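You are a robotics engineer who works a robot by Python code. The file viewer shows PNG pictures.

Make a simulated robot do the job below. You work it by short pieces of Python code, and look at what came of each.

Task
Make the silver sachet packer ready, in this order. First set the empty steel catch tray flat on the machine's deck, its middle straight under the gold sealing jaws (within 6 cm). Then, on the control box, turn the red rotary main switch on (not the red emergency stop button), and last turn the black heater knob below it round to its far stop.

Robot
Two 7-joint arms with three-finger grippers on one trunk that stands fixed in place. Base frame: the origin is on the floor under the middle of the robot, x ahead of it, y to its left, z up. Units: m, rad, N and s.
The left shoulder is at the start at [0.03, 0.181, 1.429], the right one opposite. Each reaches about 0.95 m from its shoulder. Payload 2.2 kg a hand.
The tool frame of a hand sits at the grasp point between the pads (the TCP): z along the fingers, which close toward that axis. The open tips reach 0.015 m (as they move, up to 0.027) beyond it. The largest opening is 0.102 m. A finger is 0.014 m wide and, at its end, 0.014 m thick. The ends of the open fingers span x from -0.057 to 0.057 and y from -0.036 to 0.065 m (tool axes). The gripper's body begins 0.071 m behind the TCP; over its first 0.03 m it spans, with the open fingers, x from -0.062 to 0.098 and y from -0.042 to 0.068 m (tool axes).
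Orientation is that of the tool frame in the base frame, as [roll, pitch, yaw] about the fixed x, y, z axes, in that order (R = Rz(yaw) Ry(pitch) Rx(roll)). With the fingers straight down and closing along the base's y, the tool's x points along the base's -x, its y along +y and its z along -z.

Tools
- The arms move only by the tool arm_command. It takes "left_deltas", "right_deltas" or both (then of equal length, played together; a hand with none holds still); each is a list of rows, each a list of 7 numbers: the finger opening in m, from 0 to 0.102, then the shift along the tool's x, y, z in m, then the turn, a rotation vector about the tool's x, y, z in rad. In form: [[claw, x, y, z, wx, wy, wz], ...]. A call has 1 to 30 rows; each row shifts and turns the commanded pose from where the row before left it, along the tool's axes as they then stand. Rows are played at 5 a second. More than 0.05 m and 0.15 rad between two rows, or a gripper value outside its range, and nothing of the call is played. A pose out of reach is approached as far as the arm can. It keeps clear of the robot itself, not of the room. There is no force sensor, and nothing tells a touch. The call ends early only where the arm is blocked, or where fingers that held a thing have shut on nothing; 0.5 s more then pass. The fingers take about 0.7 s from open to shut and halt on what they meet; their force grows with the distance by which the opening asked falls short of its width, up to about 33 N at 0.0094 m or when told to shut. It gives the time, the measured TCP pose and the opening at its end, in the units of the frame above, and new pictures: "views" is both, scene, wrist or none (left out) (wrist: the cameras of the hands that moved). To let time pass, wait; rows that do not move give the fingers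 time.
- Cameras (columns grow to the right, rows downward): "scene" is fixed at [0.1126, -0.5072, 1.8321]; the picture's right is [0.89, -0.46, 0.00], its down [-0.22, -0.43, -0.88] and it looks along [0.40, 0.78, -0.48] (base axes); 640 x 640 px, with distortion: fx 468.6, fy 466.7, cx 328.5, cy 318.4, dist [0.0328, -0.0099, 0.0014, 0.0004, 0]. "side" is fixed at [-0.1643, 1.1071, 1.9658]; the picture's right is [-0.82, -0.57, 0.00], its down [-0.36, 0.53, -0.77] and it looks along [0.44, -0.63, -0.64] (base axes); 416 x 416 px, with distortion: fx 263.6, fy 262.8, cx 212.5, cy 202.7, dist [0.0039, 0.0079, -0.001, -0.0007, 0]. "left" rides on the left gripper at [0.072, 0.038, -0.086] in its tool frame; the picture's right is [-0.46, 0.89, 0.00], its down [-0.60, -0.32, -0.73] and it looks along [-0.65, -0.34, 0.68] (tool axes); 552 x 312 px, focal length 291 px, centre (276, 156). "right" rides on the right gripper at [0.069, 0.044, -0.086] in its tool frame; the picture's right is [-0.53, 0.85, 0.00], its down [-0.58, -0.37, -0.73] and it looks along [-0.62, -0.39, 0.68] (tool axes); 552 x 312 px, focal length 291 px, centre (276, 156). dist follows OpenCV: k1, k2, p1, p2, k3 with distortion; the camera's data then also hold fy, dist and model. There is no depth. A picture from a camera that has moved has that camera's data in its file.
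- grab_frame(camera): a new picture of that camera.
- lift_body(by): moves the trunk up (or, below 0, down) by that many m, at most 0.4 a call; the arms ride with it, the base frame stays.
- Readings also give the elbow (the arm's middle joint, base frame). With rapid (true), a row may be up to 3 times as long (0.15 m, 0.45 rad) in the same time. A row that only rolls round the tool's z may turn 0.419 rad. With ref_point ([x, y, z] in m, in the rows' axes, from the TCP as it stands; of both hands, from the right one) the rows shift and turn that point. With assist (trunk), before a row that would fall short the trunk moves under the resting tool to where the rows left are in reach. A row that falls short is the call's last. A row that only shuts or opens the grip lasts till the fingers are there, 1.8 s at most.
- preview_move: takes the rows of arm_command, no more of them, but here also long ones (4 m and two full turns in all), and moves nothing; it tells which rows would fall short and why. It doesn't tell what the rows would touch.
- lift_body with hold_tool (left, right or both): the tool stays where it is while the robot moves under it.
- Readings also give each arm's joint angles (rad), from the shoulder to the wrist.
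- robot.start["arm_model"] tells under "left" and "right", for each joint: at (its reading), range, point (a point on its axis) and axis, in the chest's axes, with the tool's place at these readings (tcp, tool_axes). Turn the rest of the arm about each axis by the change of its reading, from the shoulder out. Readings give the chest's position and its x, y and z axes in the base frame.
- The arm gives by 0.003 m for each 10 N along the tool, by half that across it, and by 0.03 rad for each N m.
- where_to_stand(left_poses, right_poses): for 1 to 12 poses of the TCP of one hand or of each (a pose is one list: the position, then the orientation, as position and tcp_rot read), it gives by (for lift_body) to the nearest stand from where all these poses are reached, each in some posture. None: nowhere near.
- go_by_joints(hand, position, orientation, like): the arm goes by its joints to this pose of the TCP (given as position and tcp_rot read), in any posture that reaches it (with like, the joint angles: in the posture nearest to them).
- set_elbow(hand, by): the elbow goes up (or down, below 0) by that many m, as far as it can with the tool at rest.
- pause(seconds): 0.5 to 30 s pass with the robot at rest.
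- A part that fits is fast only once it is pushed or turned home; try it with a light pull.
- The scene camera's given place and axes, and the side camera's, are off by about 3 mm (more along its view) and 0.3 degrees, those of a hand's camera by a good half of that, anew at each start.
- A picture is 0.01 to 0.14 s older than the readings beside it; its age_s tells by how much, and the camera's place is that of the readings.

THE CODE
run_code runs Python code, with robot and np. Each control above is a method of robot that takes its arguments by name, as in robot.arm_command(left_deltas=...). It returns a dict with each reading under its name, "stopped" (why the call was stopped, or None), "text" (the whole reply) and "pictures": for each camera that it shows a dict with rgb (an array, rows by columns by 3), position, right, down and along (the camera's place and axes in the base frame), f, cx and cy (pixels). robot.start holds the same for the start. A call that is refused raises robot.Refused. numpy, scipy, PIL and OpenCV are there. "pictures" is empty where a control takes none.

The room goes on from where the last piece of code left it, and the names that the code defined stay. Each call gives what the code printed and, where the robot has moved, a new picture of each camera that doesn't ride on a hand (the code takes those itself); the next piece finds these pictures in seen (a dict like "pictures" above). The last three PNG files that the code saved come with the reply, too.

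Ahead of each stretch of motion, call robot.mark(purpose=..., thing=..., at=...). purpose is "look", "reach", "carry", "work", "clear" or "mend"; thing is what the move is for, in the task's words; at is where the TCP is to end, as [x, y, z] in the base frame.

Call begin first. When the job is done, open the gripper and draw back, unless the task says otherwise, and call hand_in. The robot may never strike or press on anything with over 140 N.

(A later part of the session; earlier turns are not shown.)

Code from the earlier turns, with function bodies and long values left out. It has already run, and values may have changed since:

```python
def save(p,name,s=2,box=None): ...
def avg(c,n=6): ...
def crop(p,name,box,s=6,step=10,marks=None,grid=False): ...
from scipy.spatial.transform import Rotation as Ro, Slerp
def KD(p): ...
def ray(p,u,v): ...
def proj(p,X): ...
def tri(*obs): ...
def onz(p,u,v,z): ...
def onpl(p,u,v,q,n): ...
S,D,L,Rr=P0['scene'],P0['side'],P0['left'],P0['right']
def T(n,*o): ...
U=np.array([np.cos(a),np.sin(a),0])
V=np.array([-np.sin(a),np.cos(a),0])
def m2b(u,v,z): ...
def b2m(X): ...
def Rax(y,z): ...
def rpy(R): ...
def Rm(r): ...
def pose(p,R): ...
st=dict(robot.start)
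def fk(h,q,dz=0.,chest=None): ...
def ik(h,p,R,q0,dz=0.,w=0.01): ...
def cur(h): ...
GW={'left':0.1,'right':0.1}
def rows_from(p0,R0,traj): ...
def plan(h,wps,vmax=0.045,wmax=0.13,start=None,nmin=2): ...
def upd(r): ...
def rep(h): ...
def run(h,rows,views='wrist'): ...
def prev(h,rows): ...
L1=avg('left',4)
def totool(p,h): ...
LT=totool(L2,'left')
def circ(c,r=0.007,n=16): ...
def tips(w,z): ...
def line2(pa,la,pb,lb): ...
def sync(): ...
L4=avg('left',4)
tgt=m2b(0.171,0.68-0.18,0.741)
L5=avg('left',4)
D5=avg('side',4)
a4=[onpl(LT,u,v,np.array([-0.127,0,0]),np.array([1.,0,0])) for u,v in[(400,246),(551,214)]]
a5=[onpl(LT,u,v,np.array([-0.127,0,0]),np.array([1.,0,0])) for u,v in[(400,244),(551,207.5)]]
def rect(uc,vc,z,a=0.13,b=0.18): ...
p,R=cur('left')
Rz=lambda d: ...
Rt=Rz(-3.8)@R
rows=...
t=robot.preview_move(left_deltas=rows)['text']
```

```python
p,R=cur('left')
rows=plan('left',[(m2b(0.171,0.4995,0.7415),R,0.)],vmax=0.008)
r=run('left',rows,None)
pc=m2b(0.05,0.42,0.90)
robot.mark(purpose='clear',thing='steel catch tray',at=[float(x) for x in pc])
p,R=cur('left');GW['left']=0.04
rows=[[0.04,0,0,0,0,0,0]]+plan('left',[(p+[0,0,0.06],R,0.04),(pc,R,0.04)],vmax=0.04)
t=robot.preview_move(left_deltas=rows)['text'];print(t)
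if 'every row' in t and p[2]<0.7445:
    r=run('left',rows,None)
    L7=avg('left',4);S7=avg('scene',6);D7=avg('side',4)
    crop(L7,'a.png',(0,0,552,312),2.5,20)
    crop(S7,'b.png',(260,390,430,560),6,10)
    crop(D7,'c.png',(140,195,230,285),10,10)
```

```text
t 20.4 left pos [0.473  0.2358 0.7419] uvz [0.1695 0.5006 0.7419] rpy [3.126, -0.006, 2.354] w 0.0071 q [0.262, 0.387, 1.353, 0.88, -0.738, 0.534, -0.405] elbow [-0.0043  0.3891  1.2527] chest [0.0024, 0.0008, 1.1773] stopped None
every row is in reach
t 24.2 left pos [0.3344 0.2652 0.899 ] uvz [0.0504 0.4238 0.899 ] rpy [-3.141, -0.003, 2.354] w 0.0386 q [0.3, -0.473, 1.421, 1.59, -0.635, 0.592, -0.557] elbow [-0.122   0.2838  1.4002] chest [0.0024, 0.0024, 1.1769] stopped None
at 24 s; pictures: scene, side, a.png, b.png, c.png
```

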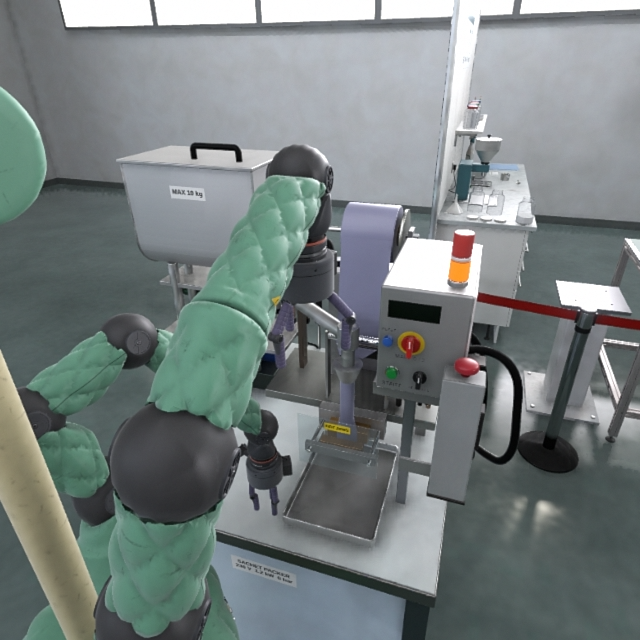

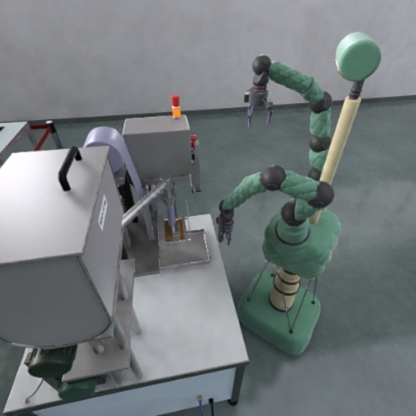

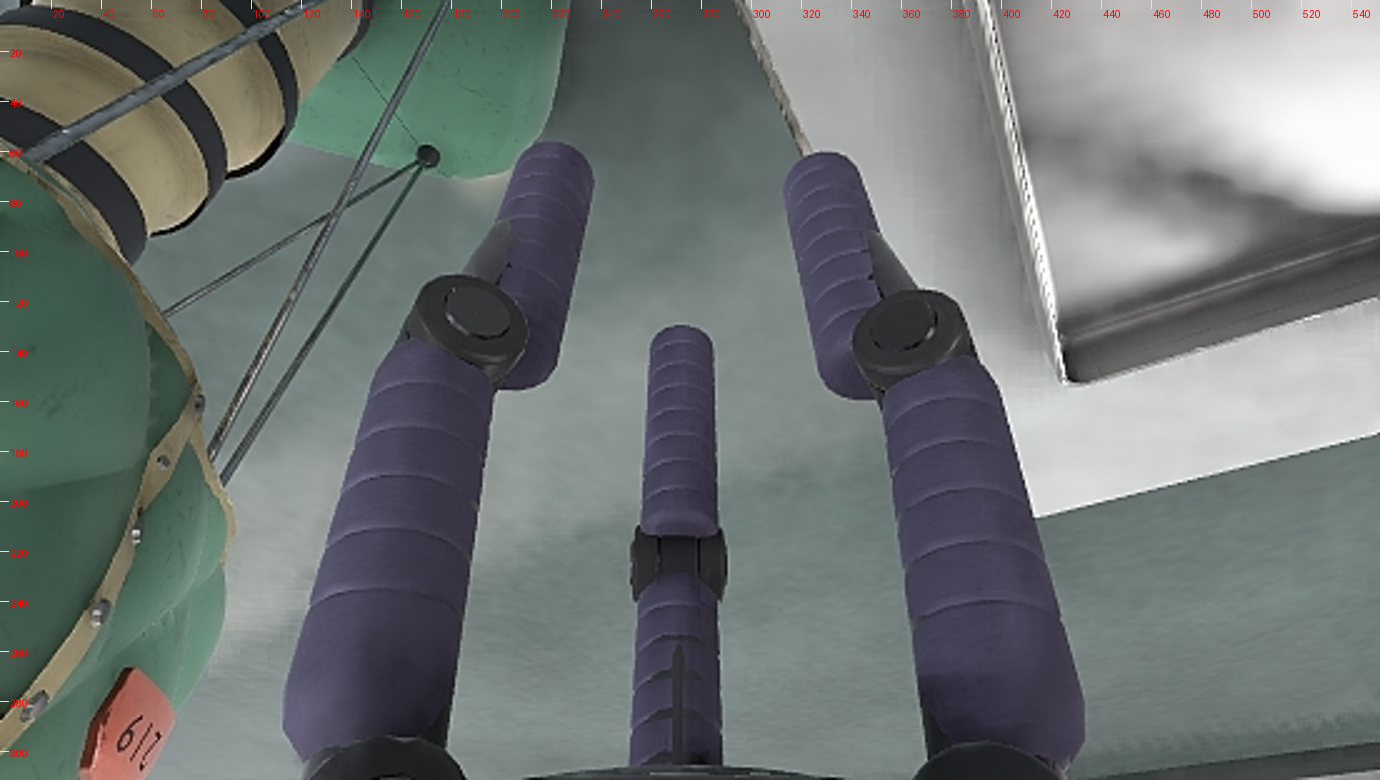

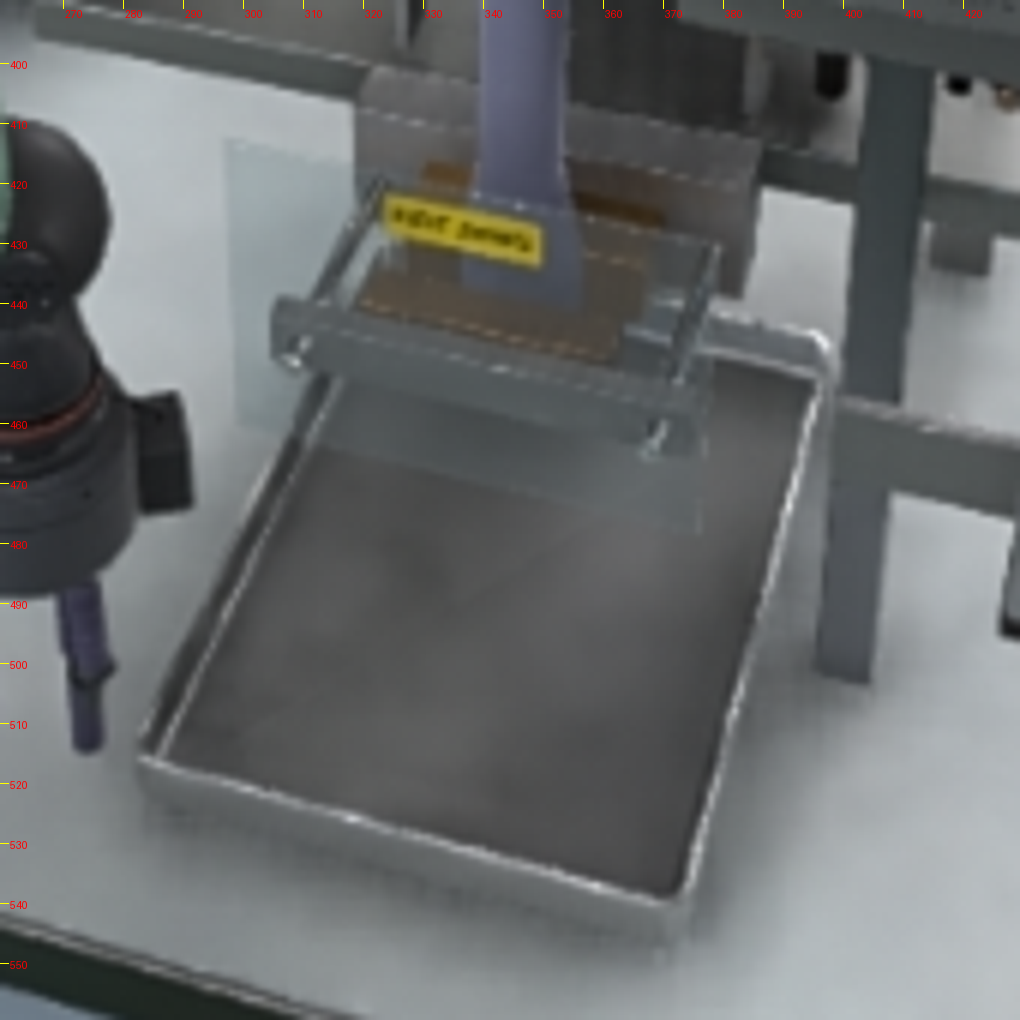

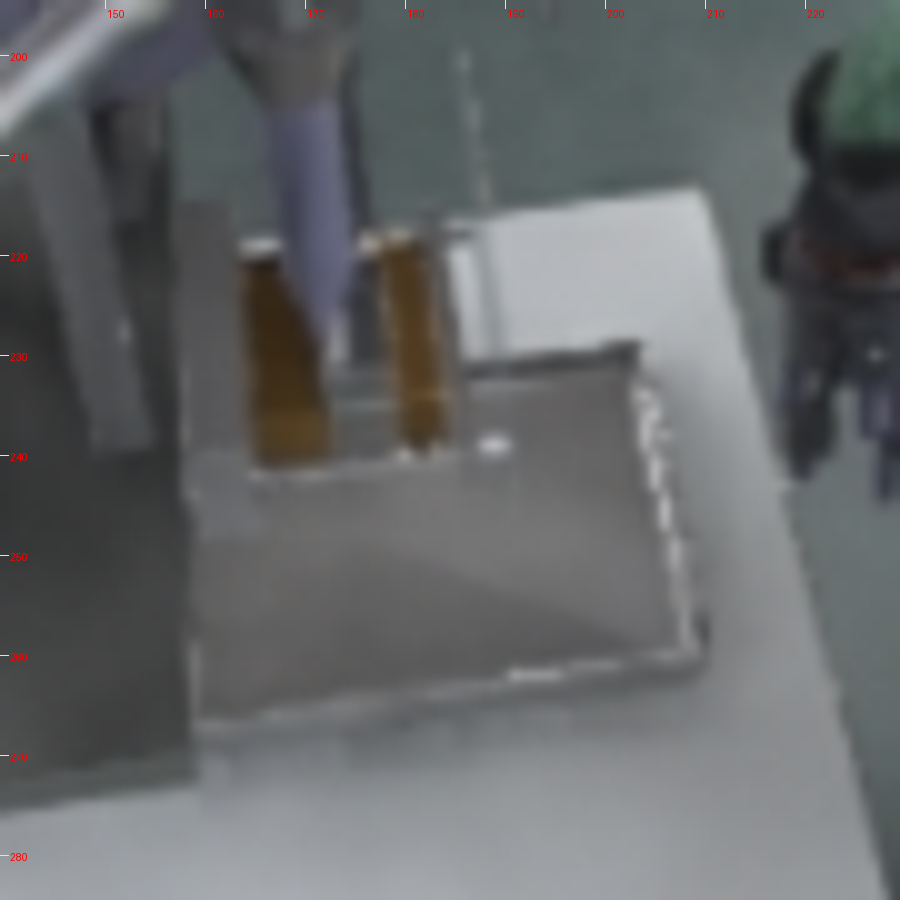

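```python
c=np.array([b2m(onz(S7,u,v,0.738)) for u,v in[(282,516),(374,540.5),(398.5,445.5)]]);print(c,'centre',(c[0]+c[2])/2)
print([b2m(onz(D7,u,v,0.738)) for u,v in[(210.5,260),(203.5,228.7)]],b2m(onz(L7,424,153.5,0.738)))
for n,o in dict(redtop=[(S,409.3,341),(L,245,208)],redbot=[(S,408.2,358.3),(L,245.7,193.3),(L1,238,290)],blktop=[(S,418,377),(L,244.8,187.3),(L1,238,274)],blkbot=[(S,417,389.2),(L,245.3,177.3),(L1,238.5,260.5)]).items():
    X,e=tri(*o);print(n,b2m(X),e)
print('yellow',b2m(onpl(S,411,342.3,m2b(0,.557,0),V)),'black disc',b2m(onpl(S,419.3,377.2,m2b(0,.555,0),V)))
Rk=Rax(-U,V)
pk=m2b(0.345,0.42,1.315)
rows=plan('right',[(pk,Rk,0.05)]);print(len(rows));prev('right',rows)
q=np.array(st['right_joint angles']);p,R=cur('right')
for row in rows:
    p=p+R@np.array(row[1:4]);R=R@Ro.from_rotvec(row[4:]).as_matrix()
    q,e=ik('right',p,R,q,-0.25);print(q,round(e,4),b2m(p),b2m(fk('right',q,-.25)[2][5]))
```

```text
[[0.0541 0.5063 0.738 ]
 [0.3093 0.5101 0.738 ]
 [0.3098 0.8672 0.738 ]] centre [0.1819 0.6868 0.738 ]
[array([0.0412, 0.5058, 0.738 ]), array([0.2977, 0.5055, 0.738 ])] [0.2944 0.5003 0.738 ]
redtop [0.3482 0.5323 1.3375] [0.0013 0.0013]
redbot [0.3481 0.5324 1.2932] [0.0039 0.004  0.0005]
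blktop [0.3727 0.5328 1.2519] [0.0029 0.0027 0.0021]
blkbot [0.3721 0.5317 1.2193] [0.0048 0.0046 0.0008]
yellow [0.3498 0.557  1.3214] black disc [0.3746 0.555  1.2397]
14
every row is in reach
[-0.8792  0.3829 -0.1934  1.2652 -0.2561  1.9146  0.798 ] 0.0001 [0.2295 0.2609 1.479 ] [0.2257 0.2525 1.7074]
[-0.8773  0.3253 -0.177   1.3533 -0.2924  1.7746  0.7595] 0.0001 [0.237  0.2713 1.4683] [0.2251 0.2412 1.6946]
[-0.8698  0.2505 -0.153   1.4685 -0.3354  1.587   0.7169] 0.0002 [0.2468 0.2847 1.4545] [0.2258 0.2266 1.6746]
[-0.8555  0.1777 -0.1263  1.5828 -0.3762  1.3921  0.6798] 0.0002 [0.2565 0.2981 1.4407] [0.2283 0.2126 1.6508]
[-0.8328  0.1095 -0.097   1.694  -0.4168  1.1896  0.6465] 0.0002 [0.2662 0.3115 1.4268] [0.2328 0.1997 1.6233]
[-0.8004  0.0482 -0.0649  1.7997 -0.4593  0.9786  0.6163] 0.0002 [0.276  0.3249 1.413 ] [0.2393 0.1884 1.5926]
[-0.7573 -0.0032 -0.0293  1.8973 -0.5066  0.7577  0.5901] 0.0002 [0.2857 0.3383 1.3992] [0.2479 0.1792 1.5589]
[-0.7029 -0.0416  0.0109  1.9831 -0.5663  0.5265  0.5732] 0.0002 [0.2954 0.3517 1.3854] [0.2588 0.1726 1.5225]
[-0.6374 -0.068   0.0658  2.0479 -0.6666  0.2864  0.5916] 0.0003 [0.3052 0.3651 1.3716] [0.2719 0.169  1.4841]
[-0.5599 -0.1972  0.3506  1.959  -0.8186  0.0631  0.6523] 0.002 [0.3149 0.3786 1.3577] [0.2886 0.1687 1.445 ]
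[-0.4814 -0.3037  0.6235  1.8493 -0.6682 -0.1561  0.409 ] 0.0015 [0.3246 0.392  1.3439] [0.3052 0.1719 1.4032]
[-0.4052 -0.2758  0.7071  1.829  -0.6804 -0.3973  0.3229] 0.0002 [0.3344 0.4054 1.3301] [0.3226 0.1792 1.3609]
[-0.3464 -0.2275  0.7568  1.7985 -0.7205 -0.5789  0.2801] 0.0001 [0.3419 0.4157 1.3194] [0.3382 0.1874 1.3284]
[-0.3231 -0.2025  0.7758  1.7806 -0.7387 -0.6514  0.2628] 0.0001 [0.345 0.42  1.315] [0.3449 0.1915 1.315 ]
at 24 s; pictures: scene, side
```

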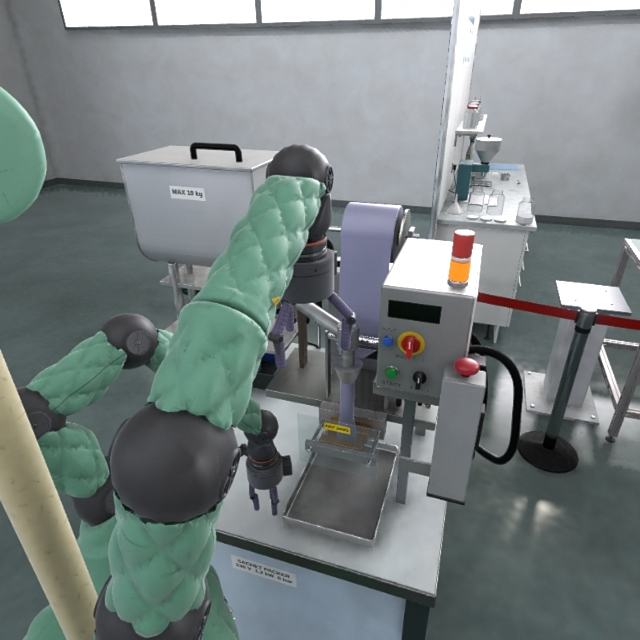

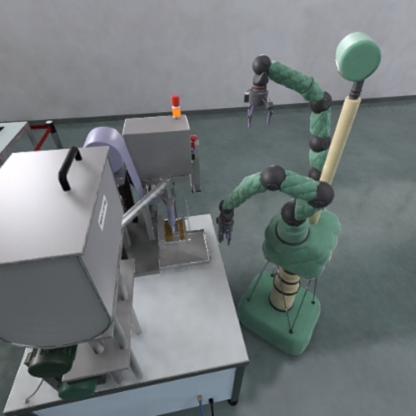

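```python
robot.mark(purpose='reach',thing='red rotary main switch',at=[float(x) for x in m2b(0.351,0.521,1.316)])
pk=m2b(0.349,0.45,1.316)
rows=plan('right',[(pk,Rk,0.05)]);t=robot.preview_move(right_deltas=rows)['text'];print(t)
if 'every row' in t:
    r=run('right',rows,None)
    R2=avg('right',4);S8=avg('scene',4)
    crop(R2,'a.png',(0,0,552,312),2.5,20,marks=proj(R2,[m2b(0.3482,0.5323,1.3375),m2b(0.3481,0.5324,1.2932)]))
    crop(R2,'b.png',(200,0,360,120),7,10)
    crop(S8,'c.png',(340,280,500,450),6,10,marks=proj(S8,cur('right')[0]))
```

```text
every row is in reach
t 28.7 right pos [0.5655 0.0746 1.3174] uvz [0.3487 0.4514 1.3174] rpy [-0.665, 1.569, 0.129] w 0.049 q [-0.347, -0.496, 1.4, 1.222, -0.976, -0.49, 0.557] elbow [ 0.2429 -0.0945  1.423 ] chest [0.0024, 0.002, 1.1768] stopped None
at 29 s; pictures: scene, side, a.png, b.png, c.png
```

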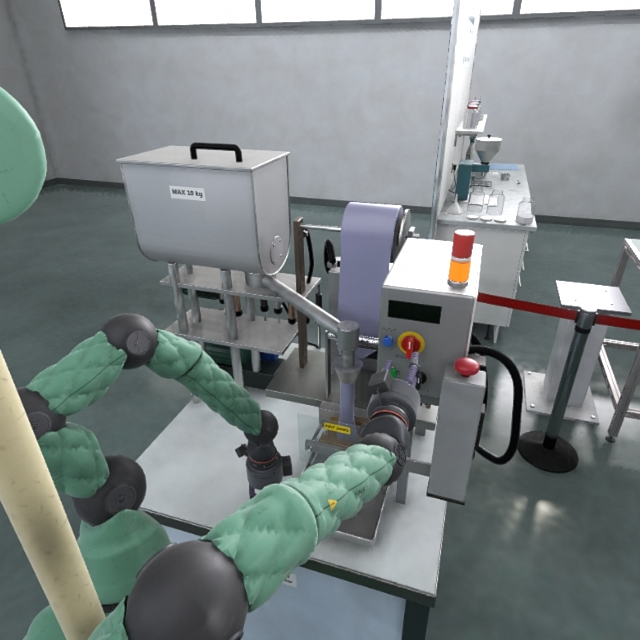

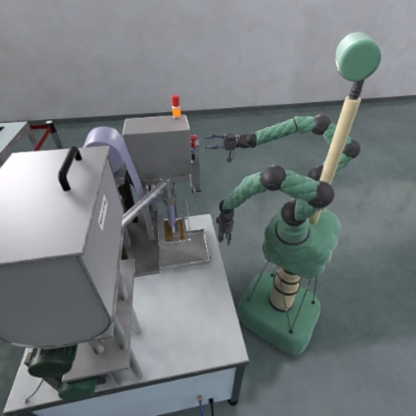

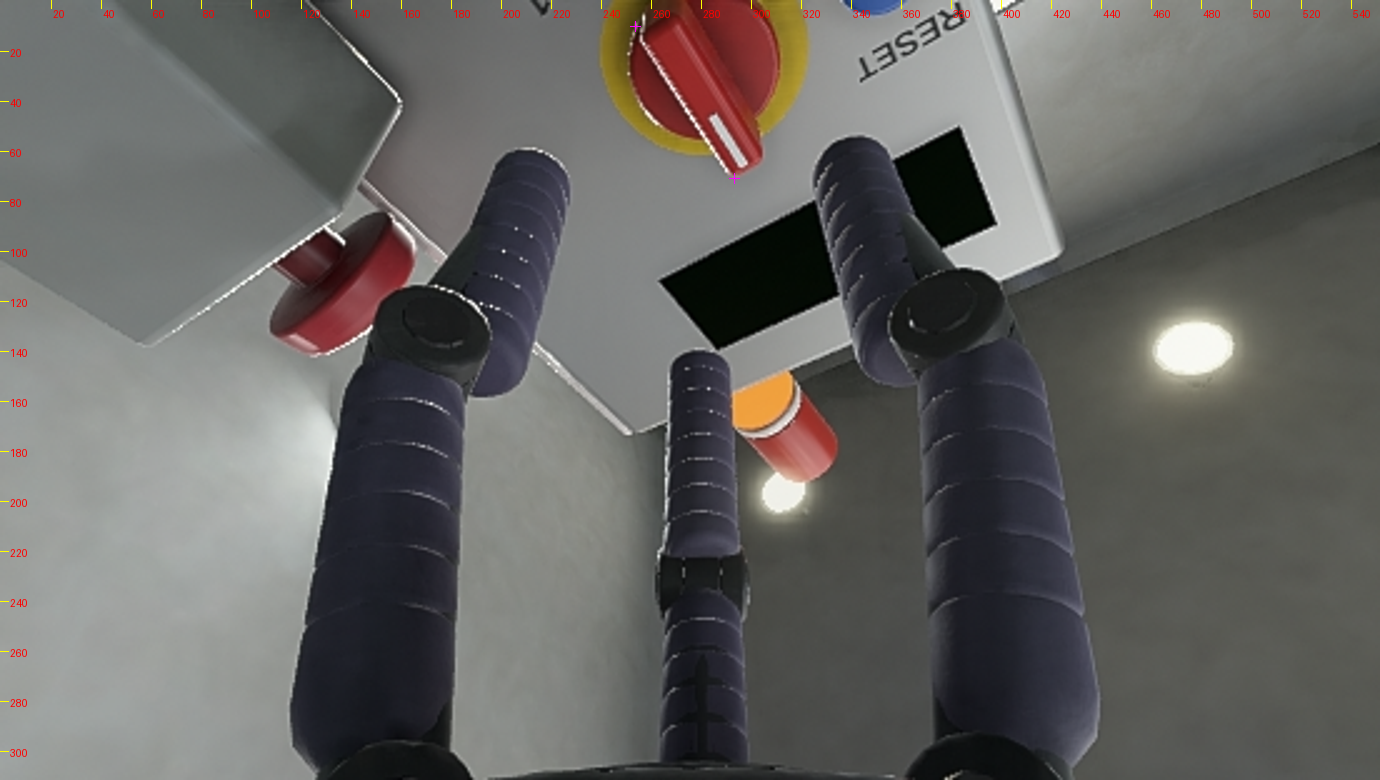

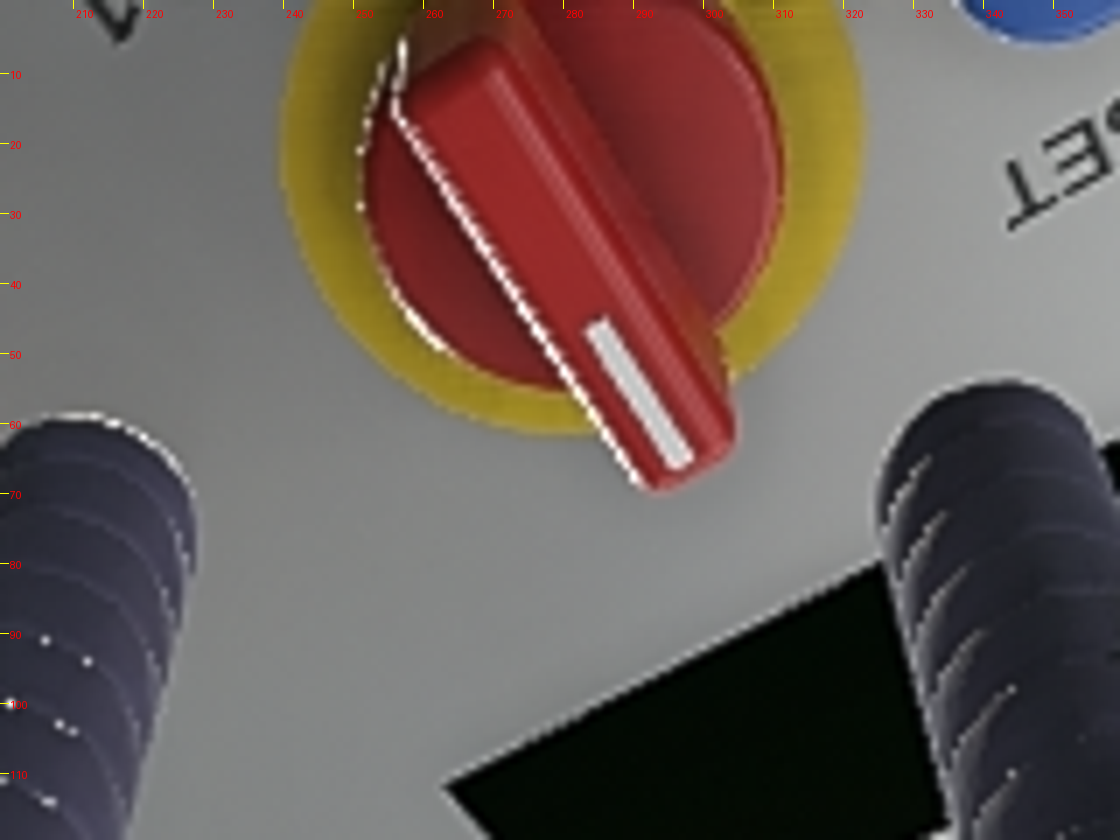

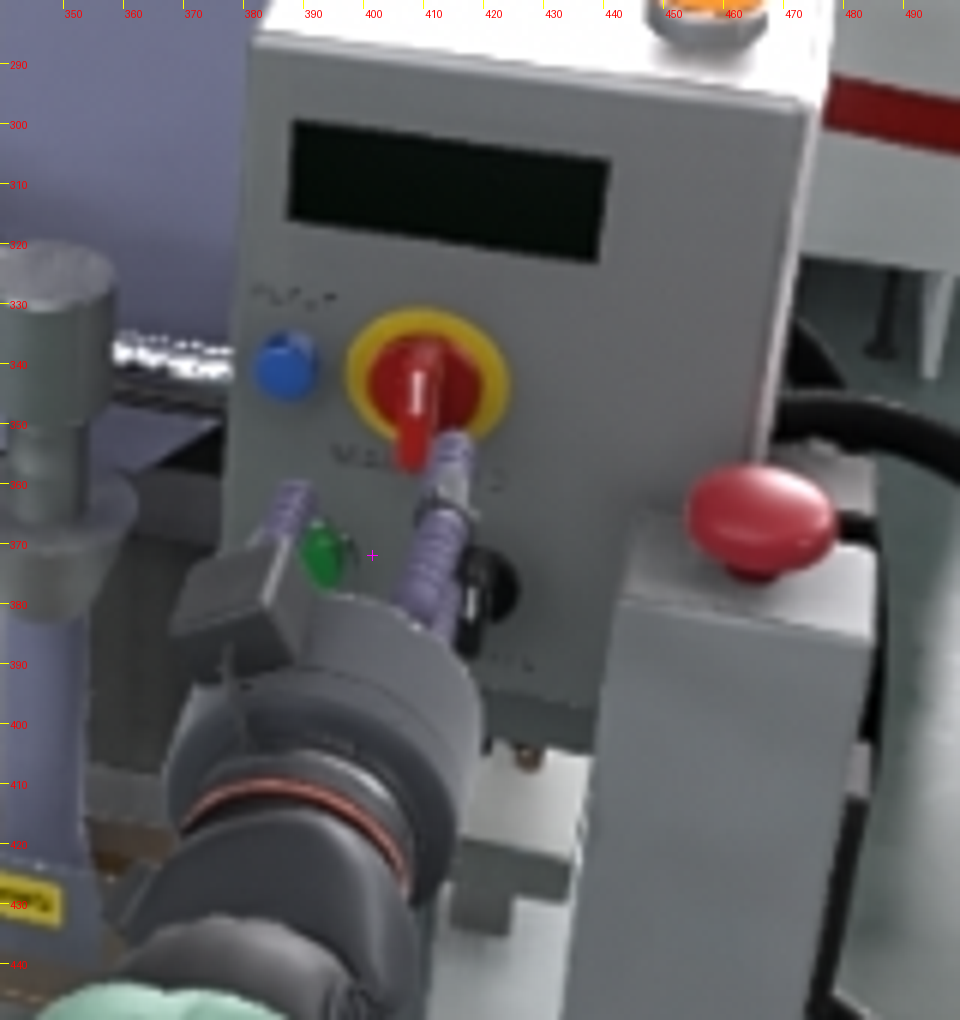

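```python
for n,o in dict(dBL=[(R2,383.5,50),(Rr,453,41)],dTL=[(R2,398,88.7),(Rr,463.3,53)],dBL2=[(R2,383.5,50),(S,387.3,316)],dTL2=[(R2,398,88.7),(S,388.2,299.2)],dBR=[(R2,262.7,111.7),(S,439,323.2)],dTR=[(R2,287,139),(S,441.3,306),(L,247.7,242.5)],
   wb=[(R2,284.5,45.7),(S,409,348.5)],wt=[(R2,297,66),(S,409.3,341.2)],wt2=[(R2,297,66),(L,244.6,207.5)]).items():
    X,e=tri(*o);print(n,b2m(X),e)
def onv(p,u,v,vv): return b2m(onpl(p,u,v,m2b(0,vv,0),V))
def cfit(P):
    P=np.array(P)[:,[0,2]];A=np.c_[2*P,np.ones(len(P))];s=np.linalg.lstsq(A,(P**2).sum(1),rcond=None)[0];return s[:2],np.sqrt(s[2]+s[:2]@s[:2])
for vv in (0.555,0.558,0.561):
    print('yellow',vv,cfit([onv(R2,u,v,vv) for u,v in[(244,0),(239.5,20),(246,43),(260,56.5),(280,61.7),(310,49),(320,33),(323,17),(319.5,0)]]))
for vv in (0.546,0.549,0.552,0.555):
    print('red disc',vv,cfit([onv(R2,u,v,vv) for u,v in[(251.3,28),(255,40),(263,49.5),(278,55.5),(304,44),(310,33),(311.5,22),(308,9),(301,1)]]))
for vv in (0.529,0.532,0.535):
    print('bar',vv,[onv(R2,u,v,vv) for u,v in[(284.5,45.7),(297,66),(256,15),(271.5,6),(292,70),(305,62.5)]])
RT=totool(R2,'right');print({k:RT[k] for k in('position','right','down','along')})
crop(R2,'a.png',(170,0,410,170),5,10,marks=proj(RT,tips(0.049,0.026)))
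print(b2m(cur('right')[1].T))
```

```text
dBL [0.293  0.5585 1.3715] [0.0003 0.0003]
dTL [0.2933 0.5585 1.4095] [0.0005 0.0005]
dBL2 [0.2945 0.561  1.3726] [0.0019 0.0019]
dTL2 [0.2942 0.561  1.4111] [0.0016 0.0016]
dBR [0.399  0.5624 1.3734] [0.0014 0.0014]
dTR [0.3972 0.5578 1.4099] [0.0026 0.0047 0.0041]
wb [0.3471 0.535  1.3204] [0.0024 0.0024]
wt [0.3468 0.5355 1.337 ] [0.0017 0.0017]
wt2 [0.3447 0.5306 1.3359] [0.0011 0.0011]
yellow 0.555 (array([0.3436, 1.3156]), np.float64(0.027008889102445227))
yellow 0.558 (array([0.3443, 1.3167]), np.float64(0.027431900346896222))
yellow 0.561 (array([0.3449, 1.3177]), np.float64(0.027854911591318015))
red disc 0.546 (array([0.3428, 1.3143]), np.float64(0.018860665809075788))
red disc 0.549 (array([0.3435, 1.3154]), np.float64(0.01917062379459256))
red disc 0.552 (array([0.3441, 1.3165]), np.float64(0.019480581779961547))
red disc 0.555 (array([0.3447, 1.3176]), np.float64(0.019790539765352385))
bar 0.529 [array([0.3434, 0.529 , 1.3184]), array([0.3436, 0.529 , 1.334 ]), array([0.3476, 0.529 , 1.295 ]), array([0.3379, 0.529 , 1.2956]), array([0.3476, 0.529 , 1.3348]), array([0.3382, 0.529 , 1.3346])]
bar 0.532 [array([0.3441, 0.532 , 1.3197]), array([0.3443, 0.532 , 1.3356]), array([0.3484, 0.532 , 1.2959]), array([0.3385, 0.532 , 1.2965]), array([0.3484, 0.532 , 1.3364]), array([0.3388, 0.532 , 1.3362])]
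bar 0.535 [array([0.3448, 0.535 , 1.3211]), array([0.345 , 0.535 , 1.3372]), array([0.3492, 0.535 , 1.2968]), array([0.3391, 0.535 , 1.2974]), array([0.3492, 0.535 , 1.3379]), array([0.3395, 0.535 , 1.3378])]
{'position': array([ 0.0706,  0.0447, -0.0878]), 'right': array([-0.5336,  0.8458,  0.003 ]), 'down': array([-0.5771, -0.3615, -0.7323]), 'along': array([-0.6182, -0.3925,  0.681 ])}
[[ 0.0011  0.0014 -1.    ]
 [-1.     -0.0051 -0.0011]
 [-0.0051  1.      0.0014]]
at 29 s; pictures: a.png
```

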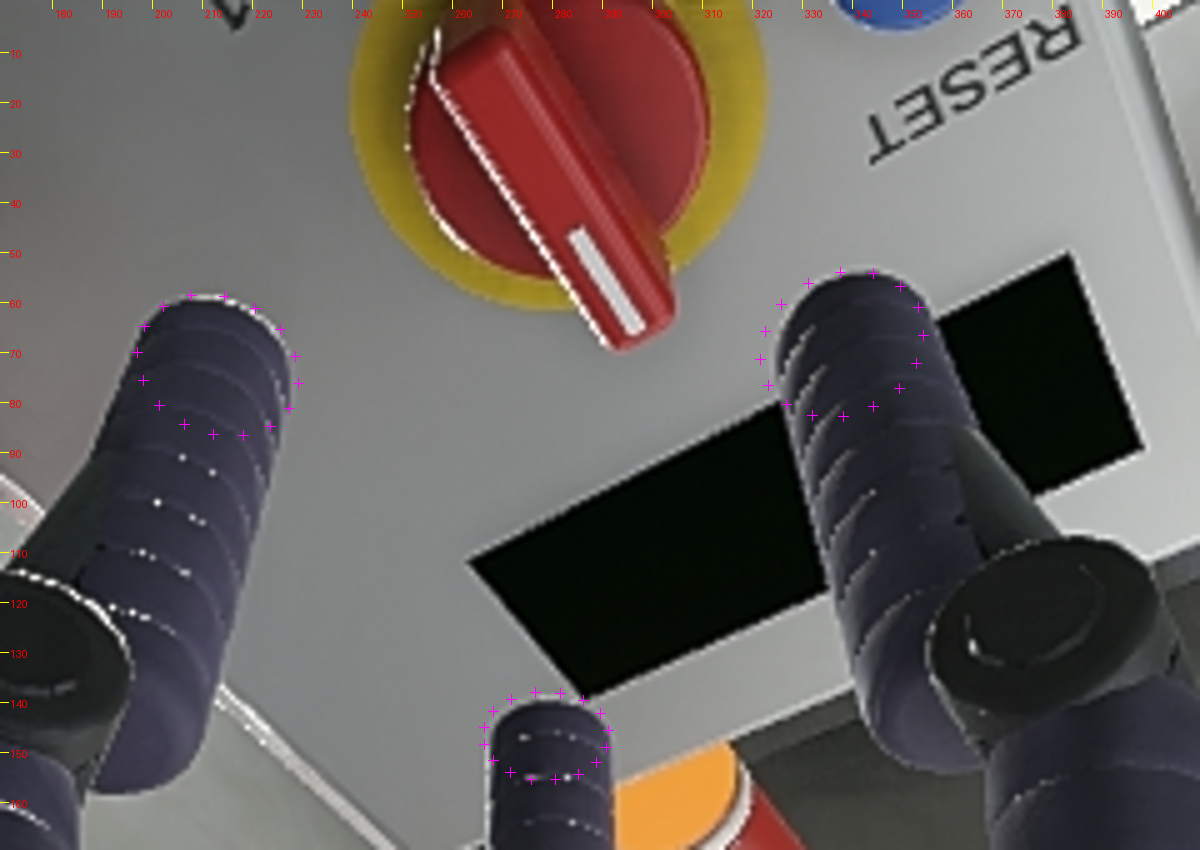

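```python
p1=m2b(0.348,0.5205,1.3163)
rows=plan('right',[(m2b(0.348,0.48,1.3163),Rk,0.034),(p1,Rk,0.034)],vmax=0.018)
r=run('right',rows,None)
R3=avg('right',4)
crop(R3,'a.png',(130,0,450,230),4,10,marks=proj(R3,[m2b(0.3441,0.532,1.3197),m2b(0.3443,0.532,1.3356)]+[m2b(0.344+0.0273*np.cos(t),0.557,1.3163+0.0273*np.sin(t)) for t in np.arange(0,6.28,.4)]))
```

```text
t 30.4 right pos [0.6131 0.122  1.3169] uvz [0.3491 0.5186 1.3169] rpy [-2.923, 1.568, -2.141] w 0.0318 q [-0.407, -0.244, 1.367, 0.988, -0.894, -0.435, 0.506] elbow [ 0.2593 -0.0327  1.4127] chest [0.0027, 0.0022, 1.1768] stopped None
at 30 s; pictures: scene, side, a.png
```

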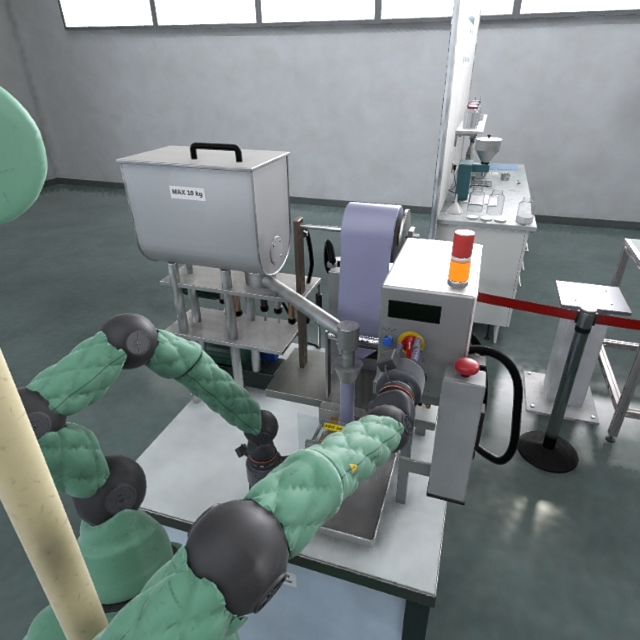

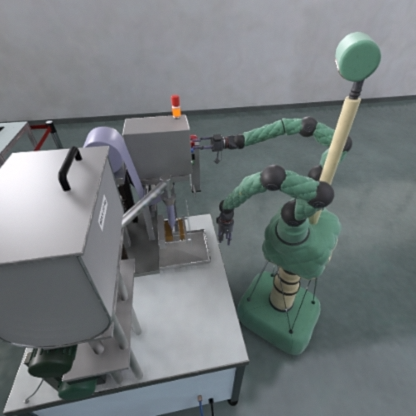

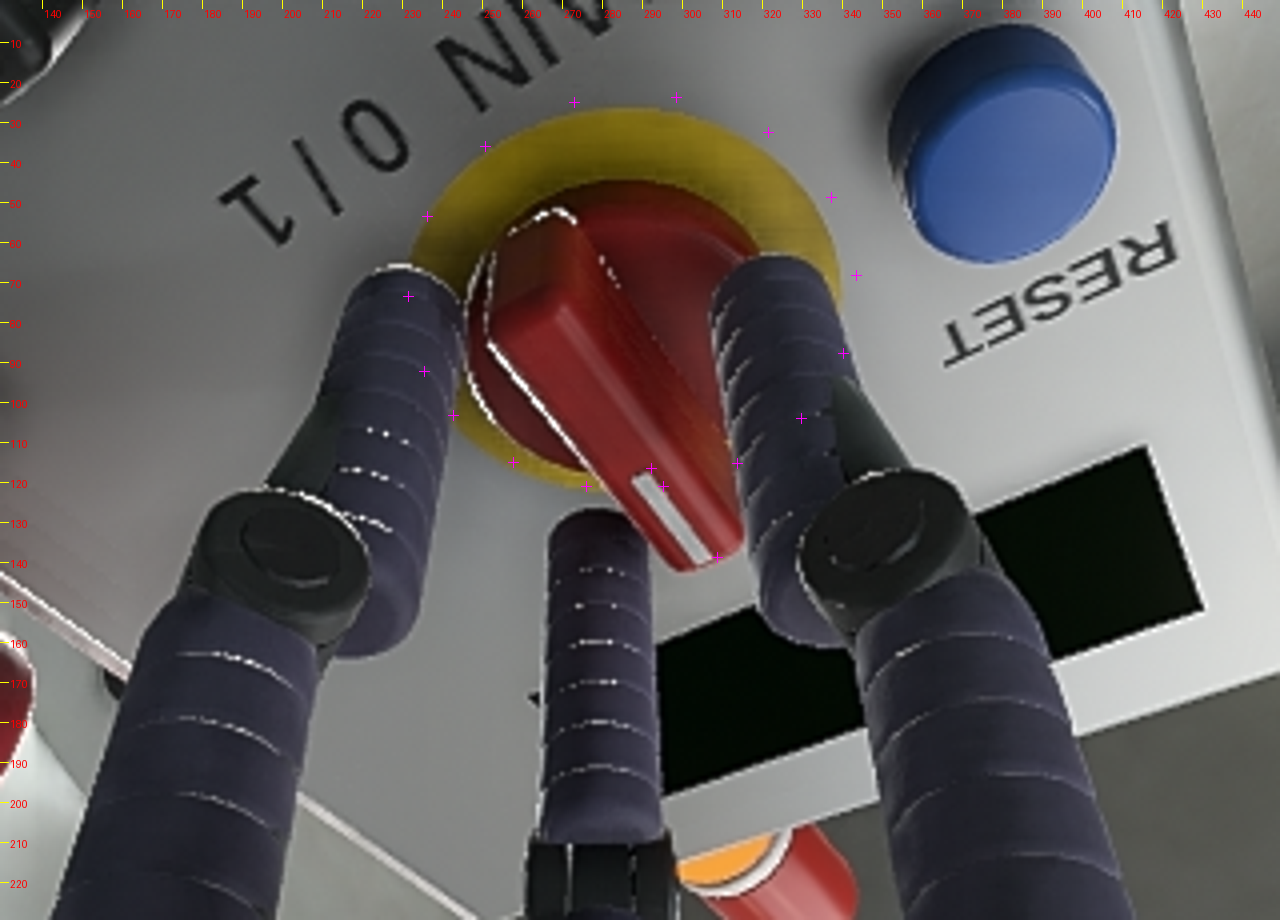

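```python
for n,o in dict(wb=[(R2,284.5,45.7),(R3,289,118.3)],wt=[(R2,297,66),(R3,305.5,139.7)],dBL=[(R2,383.5,50),(R3,415.7,110.7)],dTL=[(R2,398,88.7),(R3,430.3,151.3)]).items():
    X,e=tri(*o);print(n,b2m(X),e)
yel=[(232,64),(241,46.5),(260,32),(286,26),(310,30.5),(330,46),(339,66),(245,105),(258,116.5),(275,122)]
for vv in (0.555,0.557,0.559):
    print('yellow',vv,cfit([onv(R3,u,v,vv) for u,v in yel]))
def ont(u,v,z): return onpl(RT,u,v,np.array([0,0,z]),np.array([0,0,1.]))
for z in (0.011,0.013):
    print([ont(u,v,z) for u,v in [(289,118.3),(305.5,139.7)]])
for z in (0.036,0.038):
    print(cfit([ont(u,v,z)[[0,2,1]] for u,v in yel]))
print(totool(R3,'right')['position'])
```

```text
wb [0.3442 0.5296 1.3184] [0.0008 0.0008]
wt [0.3448 0.5311 1.3348] [0.0008 0.0008]
dBL [0.2939 0.5586 1.3715] [0.0012 0.0012]
dTL [0.2939 0.5584 1.4093] [0.0011 0.0011]
yellow 0.555 (array([0.3446, 1.3152]), np.float64(0.026298663124434553))
yellow 0.557 (array([0.3452, 1.3163]), np.float64(0.02672665995557009))
yellow 0.559 (array([0.3459, 1.3174]), np.float64(0.027154656786701904))
[array([-0.0016,  0.0055,  0.011 ]), array([-0.0169,  0.0055,  0.011 ])]
[array([-0.0031,  0.0047,  0.013 ]), array([-0.0187,  0.0047,  0.013 ])]
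(array([0.0016, 0.006 ]), np.float64(0.026439761926949593))
(array([0.0005, 0.0054]), np.float64(0.026866812055511773))
[ 0.0707  0.0425 -0.0866]
at 30 s; pictures: none, as the robot has not moved
```

```python
robot.mark(purpose='work',thing='red rotary main switch',at=[float(x) for x in m2b(0.345,0.519,1.312)])
def turn(deg,w,ref,step=9,pre=()):
    n=int(np.ceil(abs(deg)/step))
    r=robot.arm_command(right_deltas=list(pre)+[[w,0,0,0,0,0,float(np.radians(deg)/n)]]*n,ref_point=ref);upd(r);GW['right']=w
    if r['stopped']:print(r['text'])
    rep('right');print('roll',roll());return r
def roll():
    x=b2m(-cur('right')[1][:,0]);return np.degrees(np.arctan2(x[0],x[2]))
ref=[0.0002,0.0043,0.]
r=turn(24,0.011,ref,8,pre=[[0.011,0,0,0,0,0,0]])
R4=avg('right',3);crop(R4,'a.png',(0,0,552,312),2.5,20)
```

```text
t 32.5 right pos [0.6137 0.1229 1.316 ] uvz [0.3489 0.5196 1.316 ] rpy [1.568, 1.148, 2.352] w 0.0167 q [-0.407, -0.192, 1.265, 1.08, -0.824, -0.464, 0.852] elbow [ 0.2642 -0.033   1.4244] chest [0.0024, 0.0021, 1.1769] stopped None
roll 24.223812007339756
at 32 s; pictures: scene, side, a.png
```

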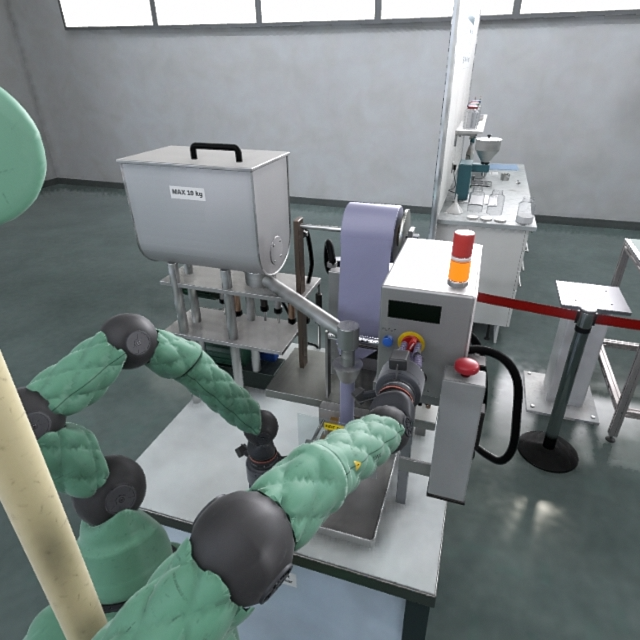

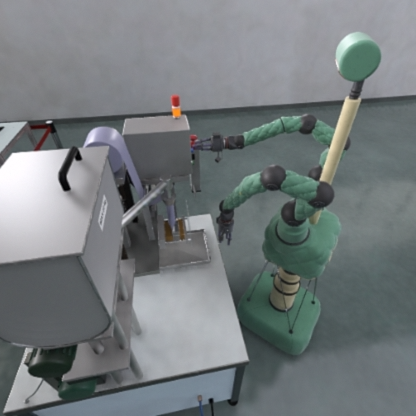

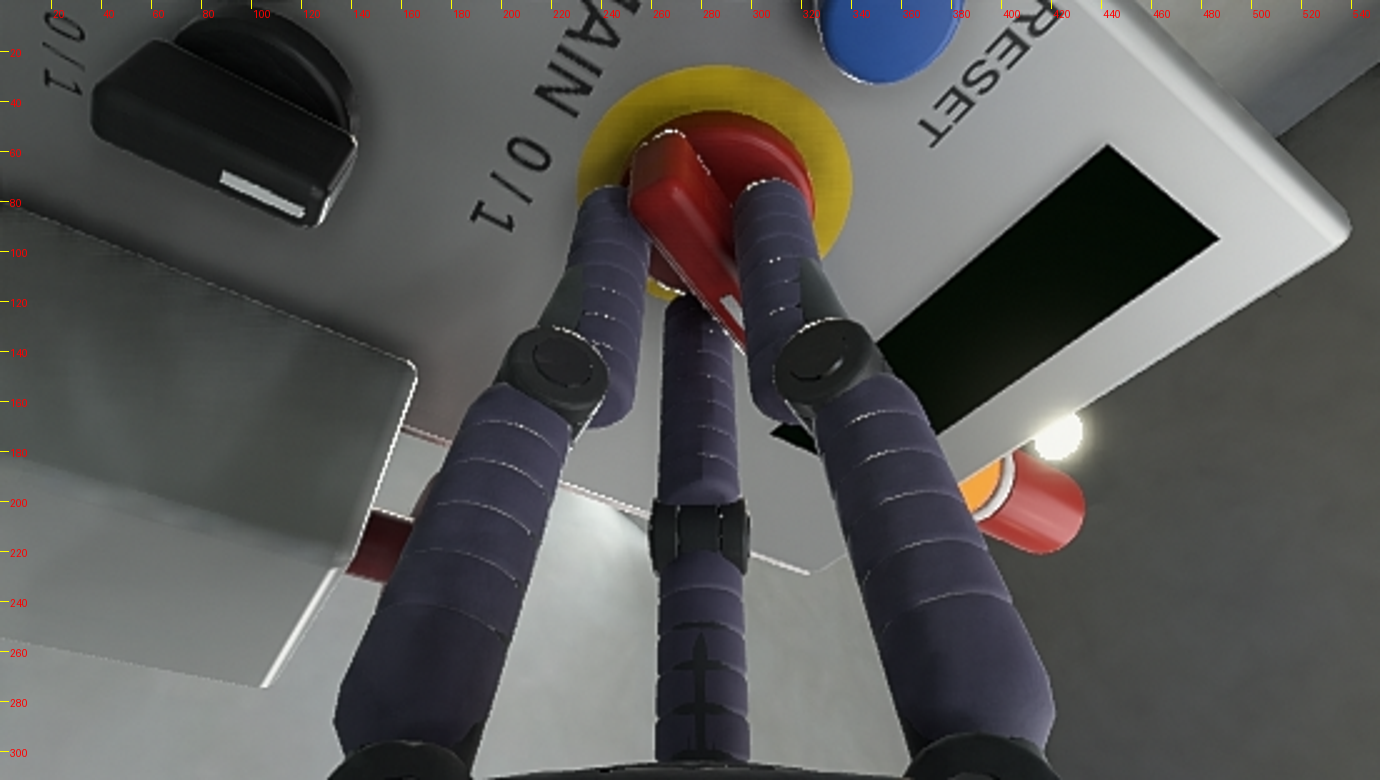

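```python
r=turn(36,0.011,ref,9)
R5=avg('right',3)
if st['right_grip_width']<0.0185 and not st['stopped']:
    r=turn(30,0.011,ref,8)
R6=avg('right',3);crop(R5,'a.png',(0,0,552,312),2.5,20);crop(R6,'b.png',(0,0,552,312),2.5,20)
crop(avg('scene',4),'c.png',(350,220,500,420),5,10)
```

```text
t 33.8 right pos [0.6113 0.1244 1.3133] uvz [0.3461 0.519  1.3133] rpy [1.571, 0.524, 2.35] w 0.0167 q [-0.41, -0.126, 1.129, 1.206, -0.742, -0.503, 1.384] elbow [ 0.2694 -0.0295  1.4372] chest [0.0023, 0.0021, 1.1769] stopped None
roll 59.975847358847034
t 35.1 right pos [0.6105 0.126  1.3134] uvz [0.3444 0.5196 1.3134] rpy [1.567, -0.001, 2.355] w 0.0167 q [-0.414, -0.094, 1.068, 1.258, -0.71, -0.518, 1.876] elbow [ 0.2731 -0.028   1.4446] chest [0.0023, 0.0021, 1.1771] stopped None
roll 90.0572964083573
at 35 s; pictures: scene, side, a.png, b.png, c.png
```

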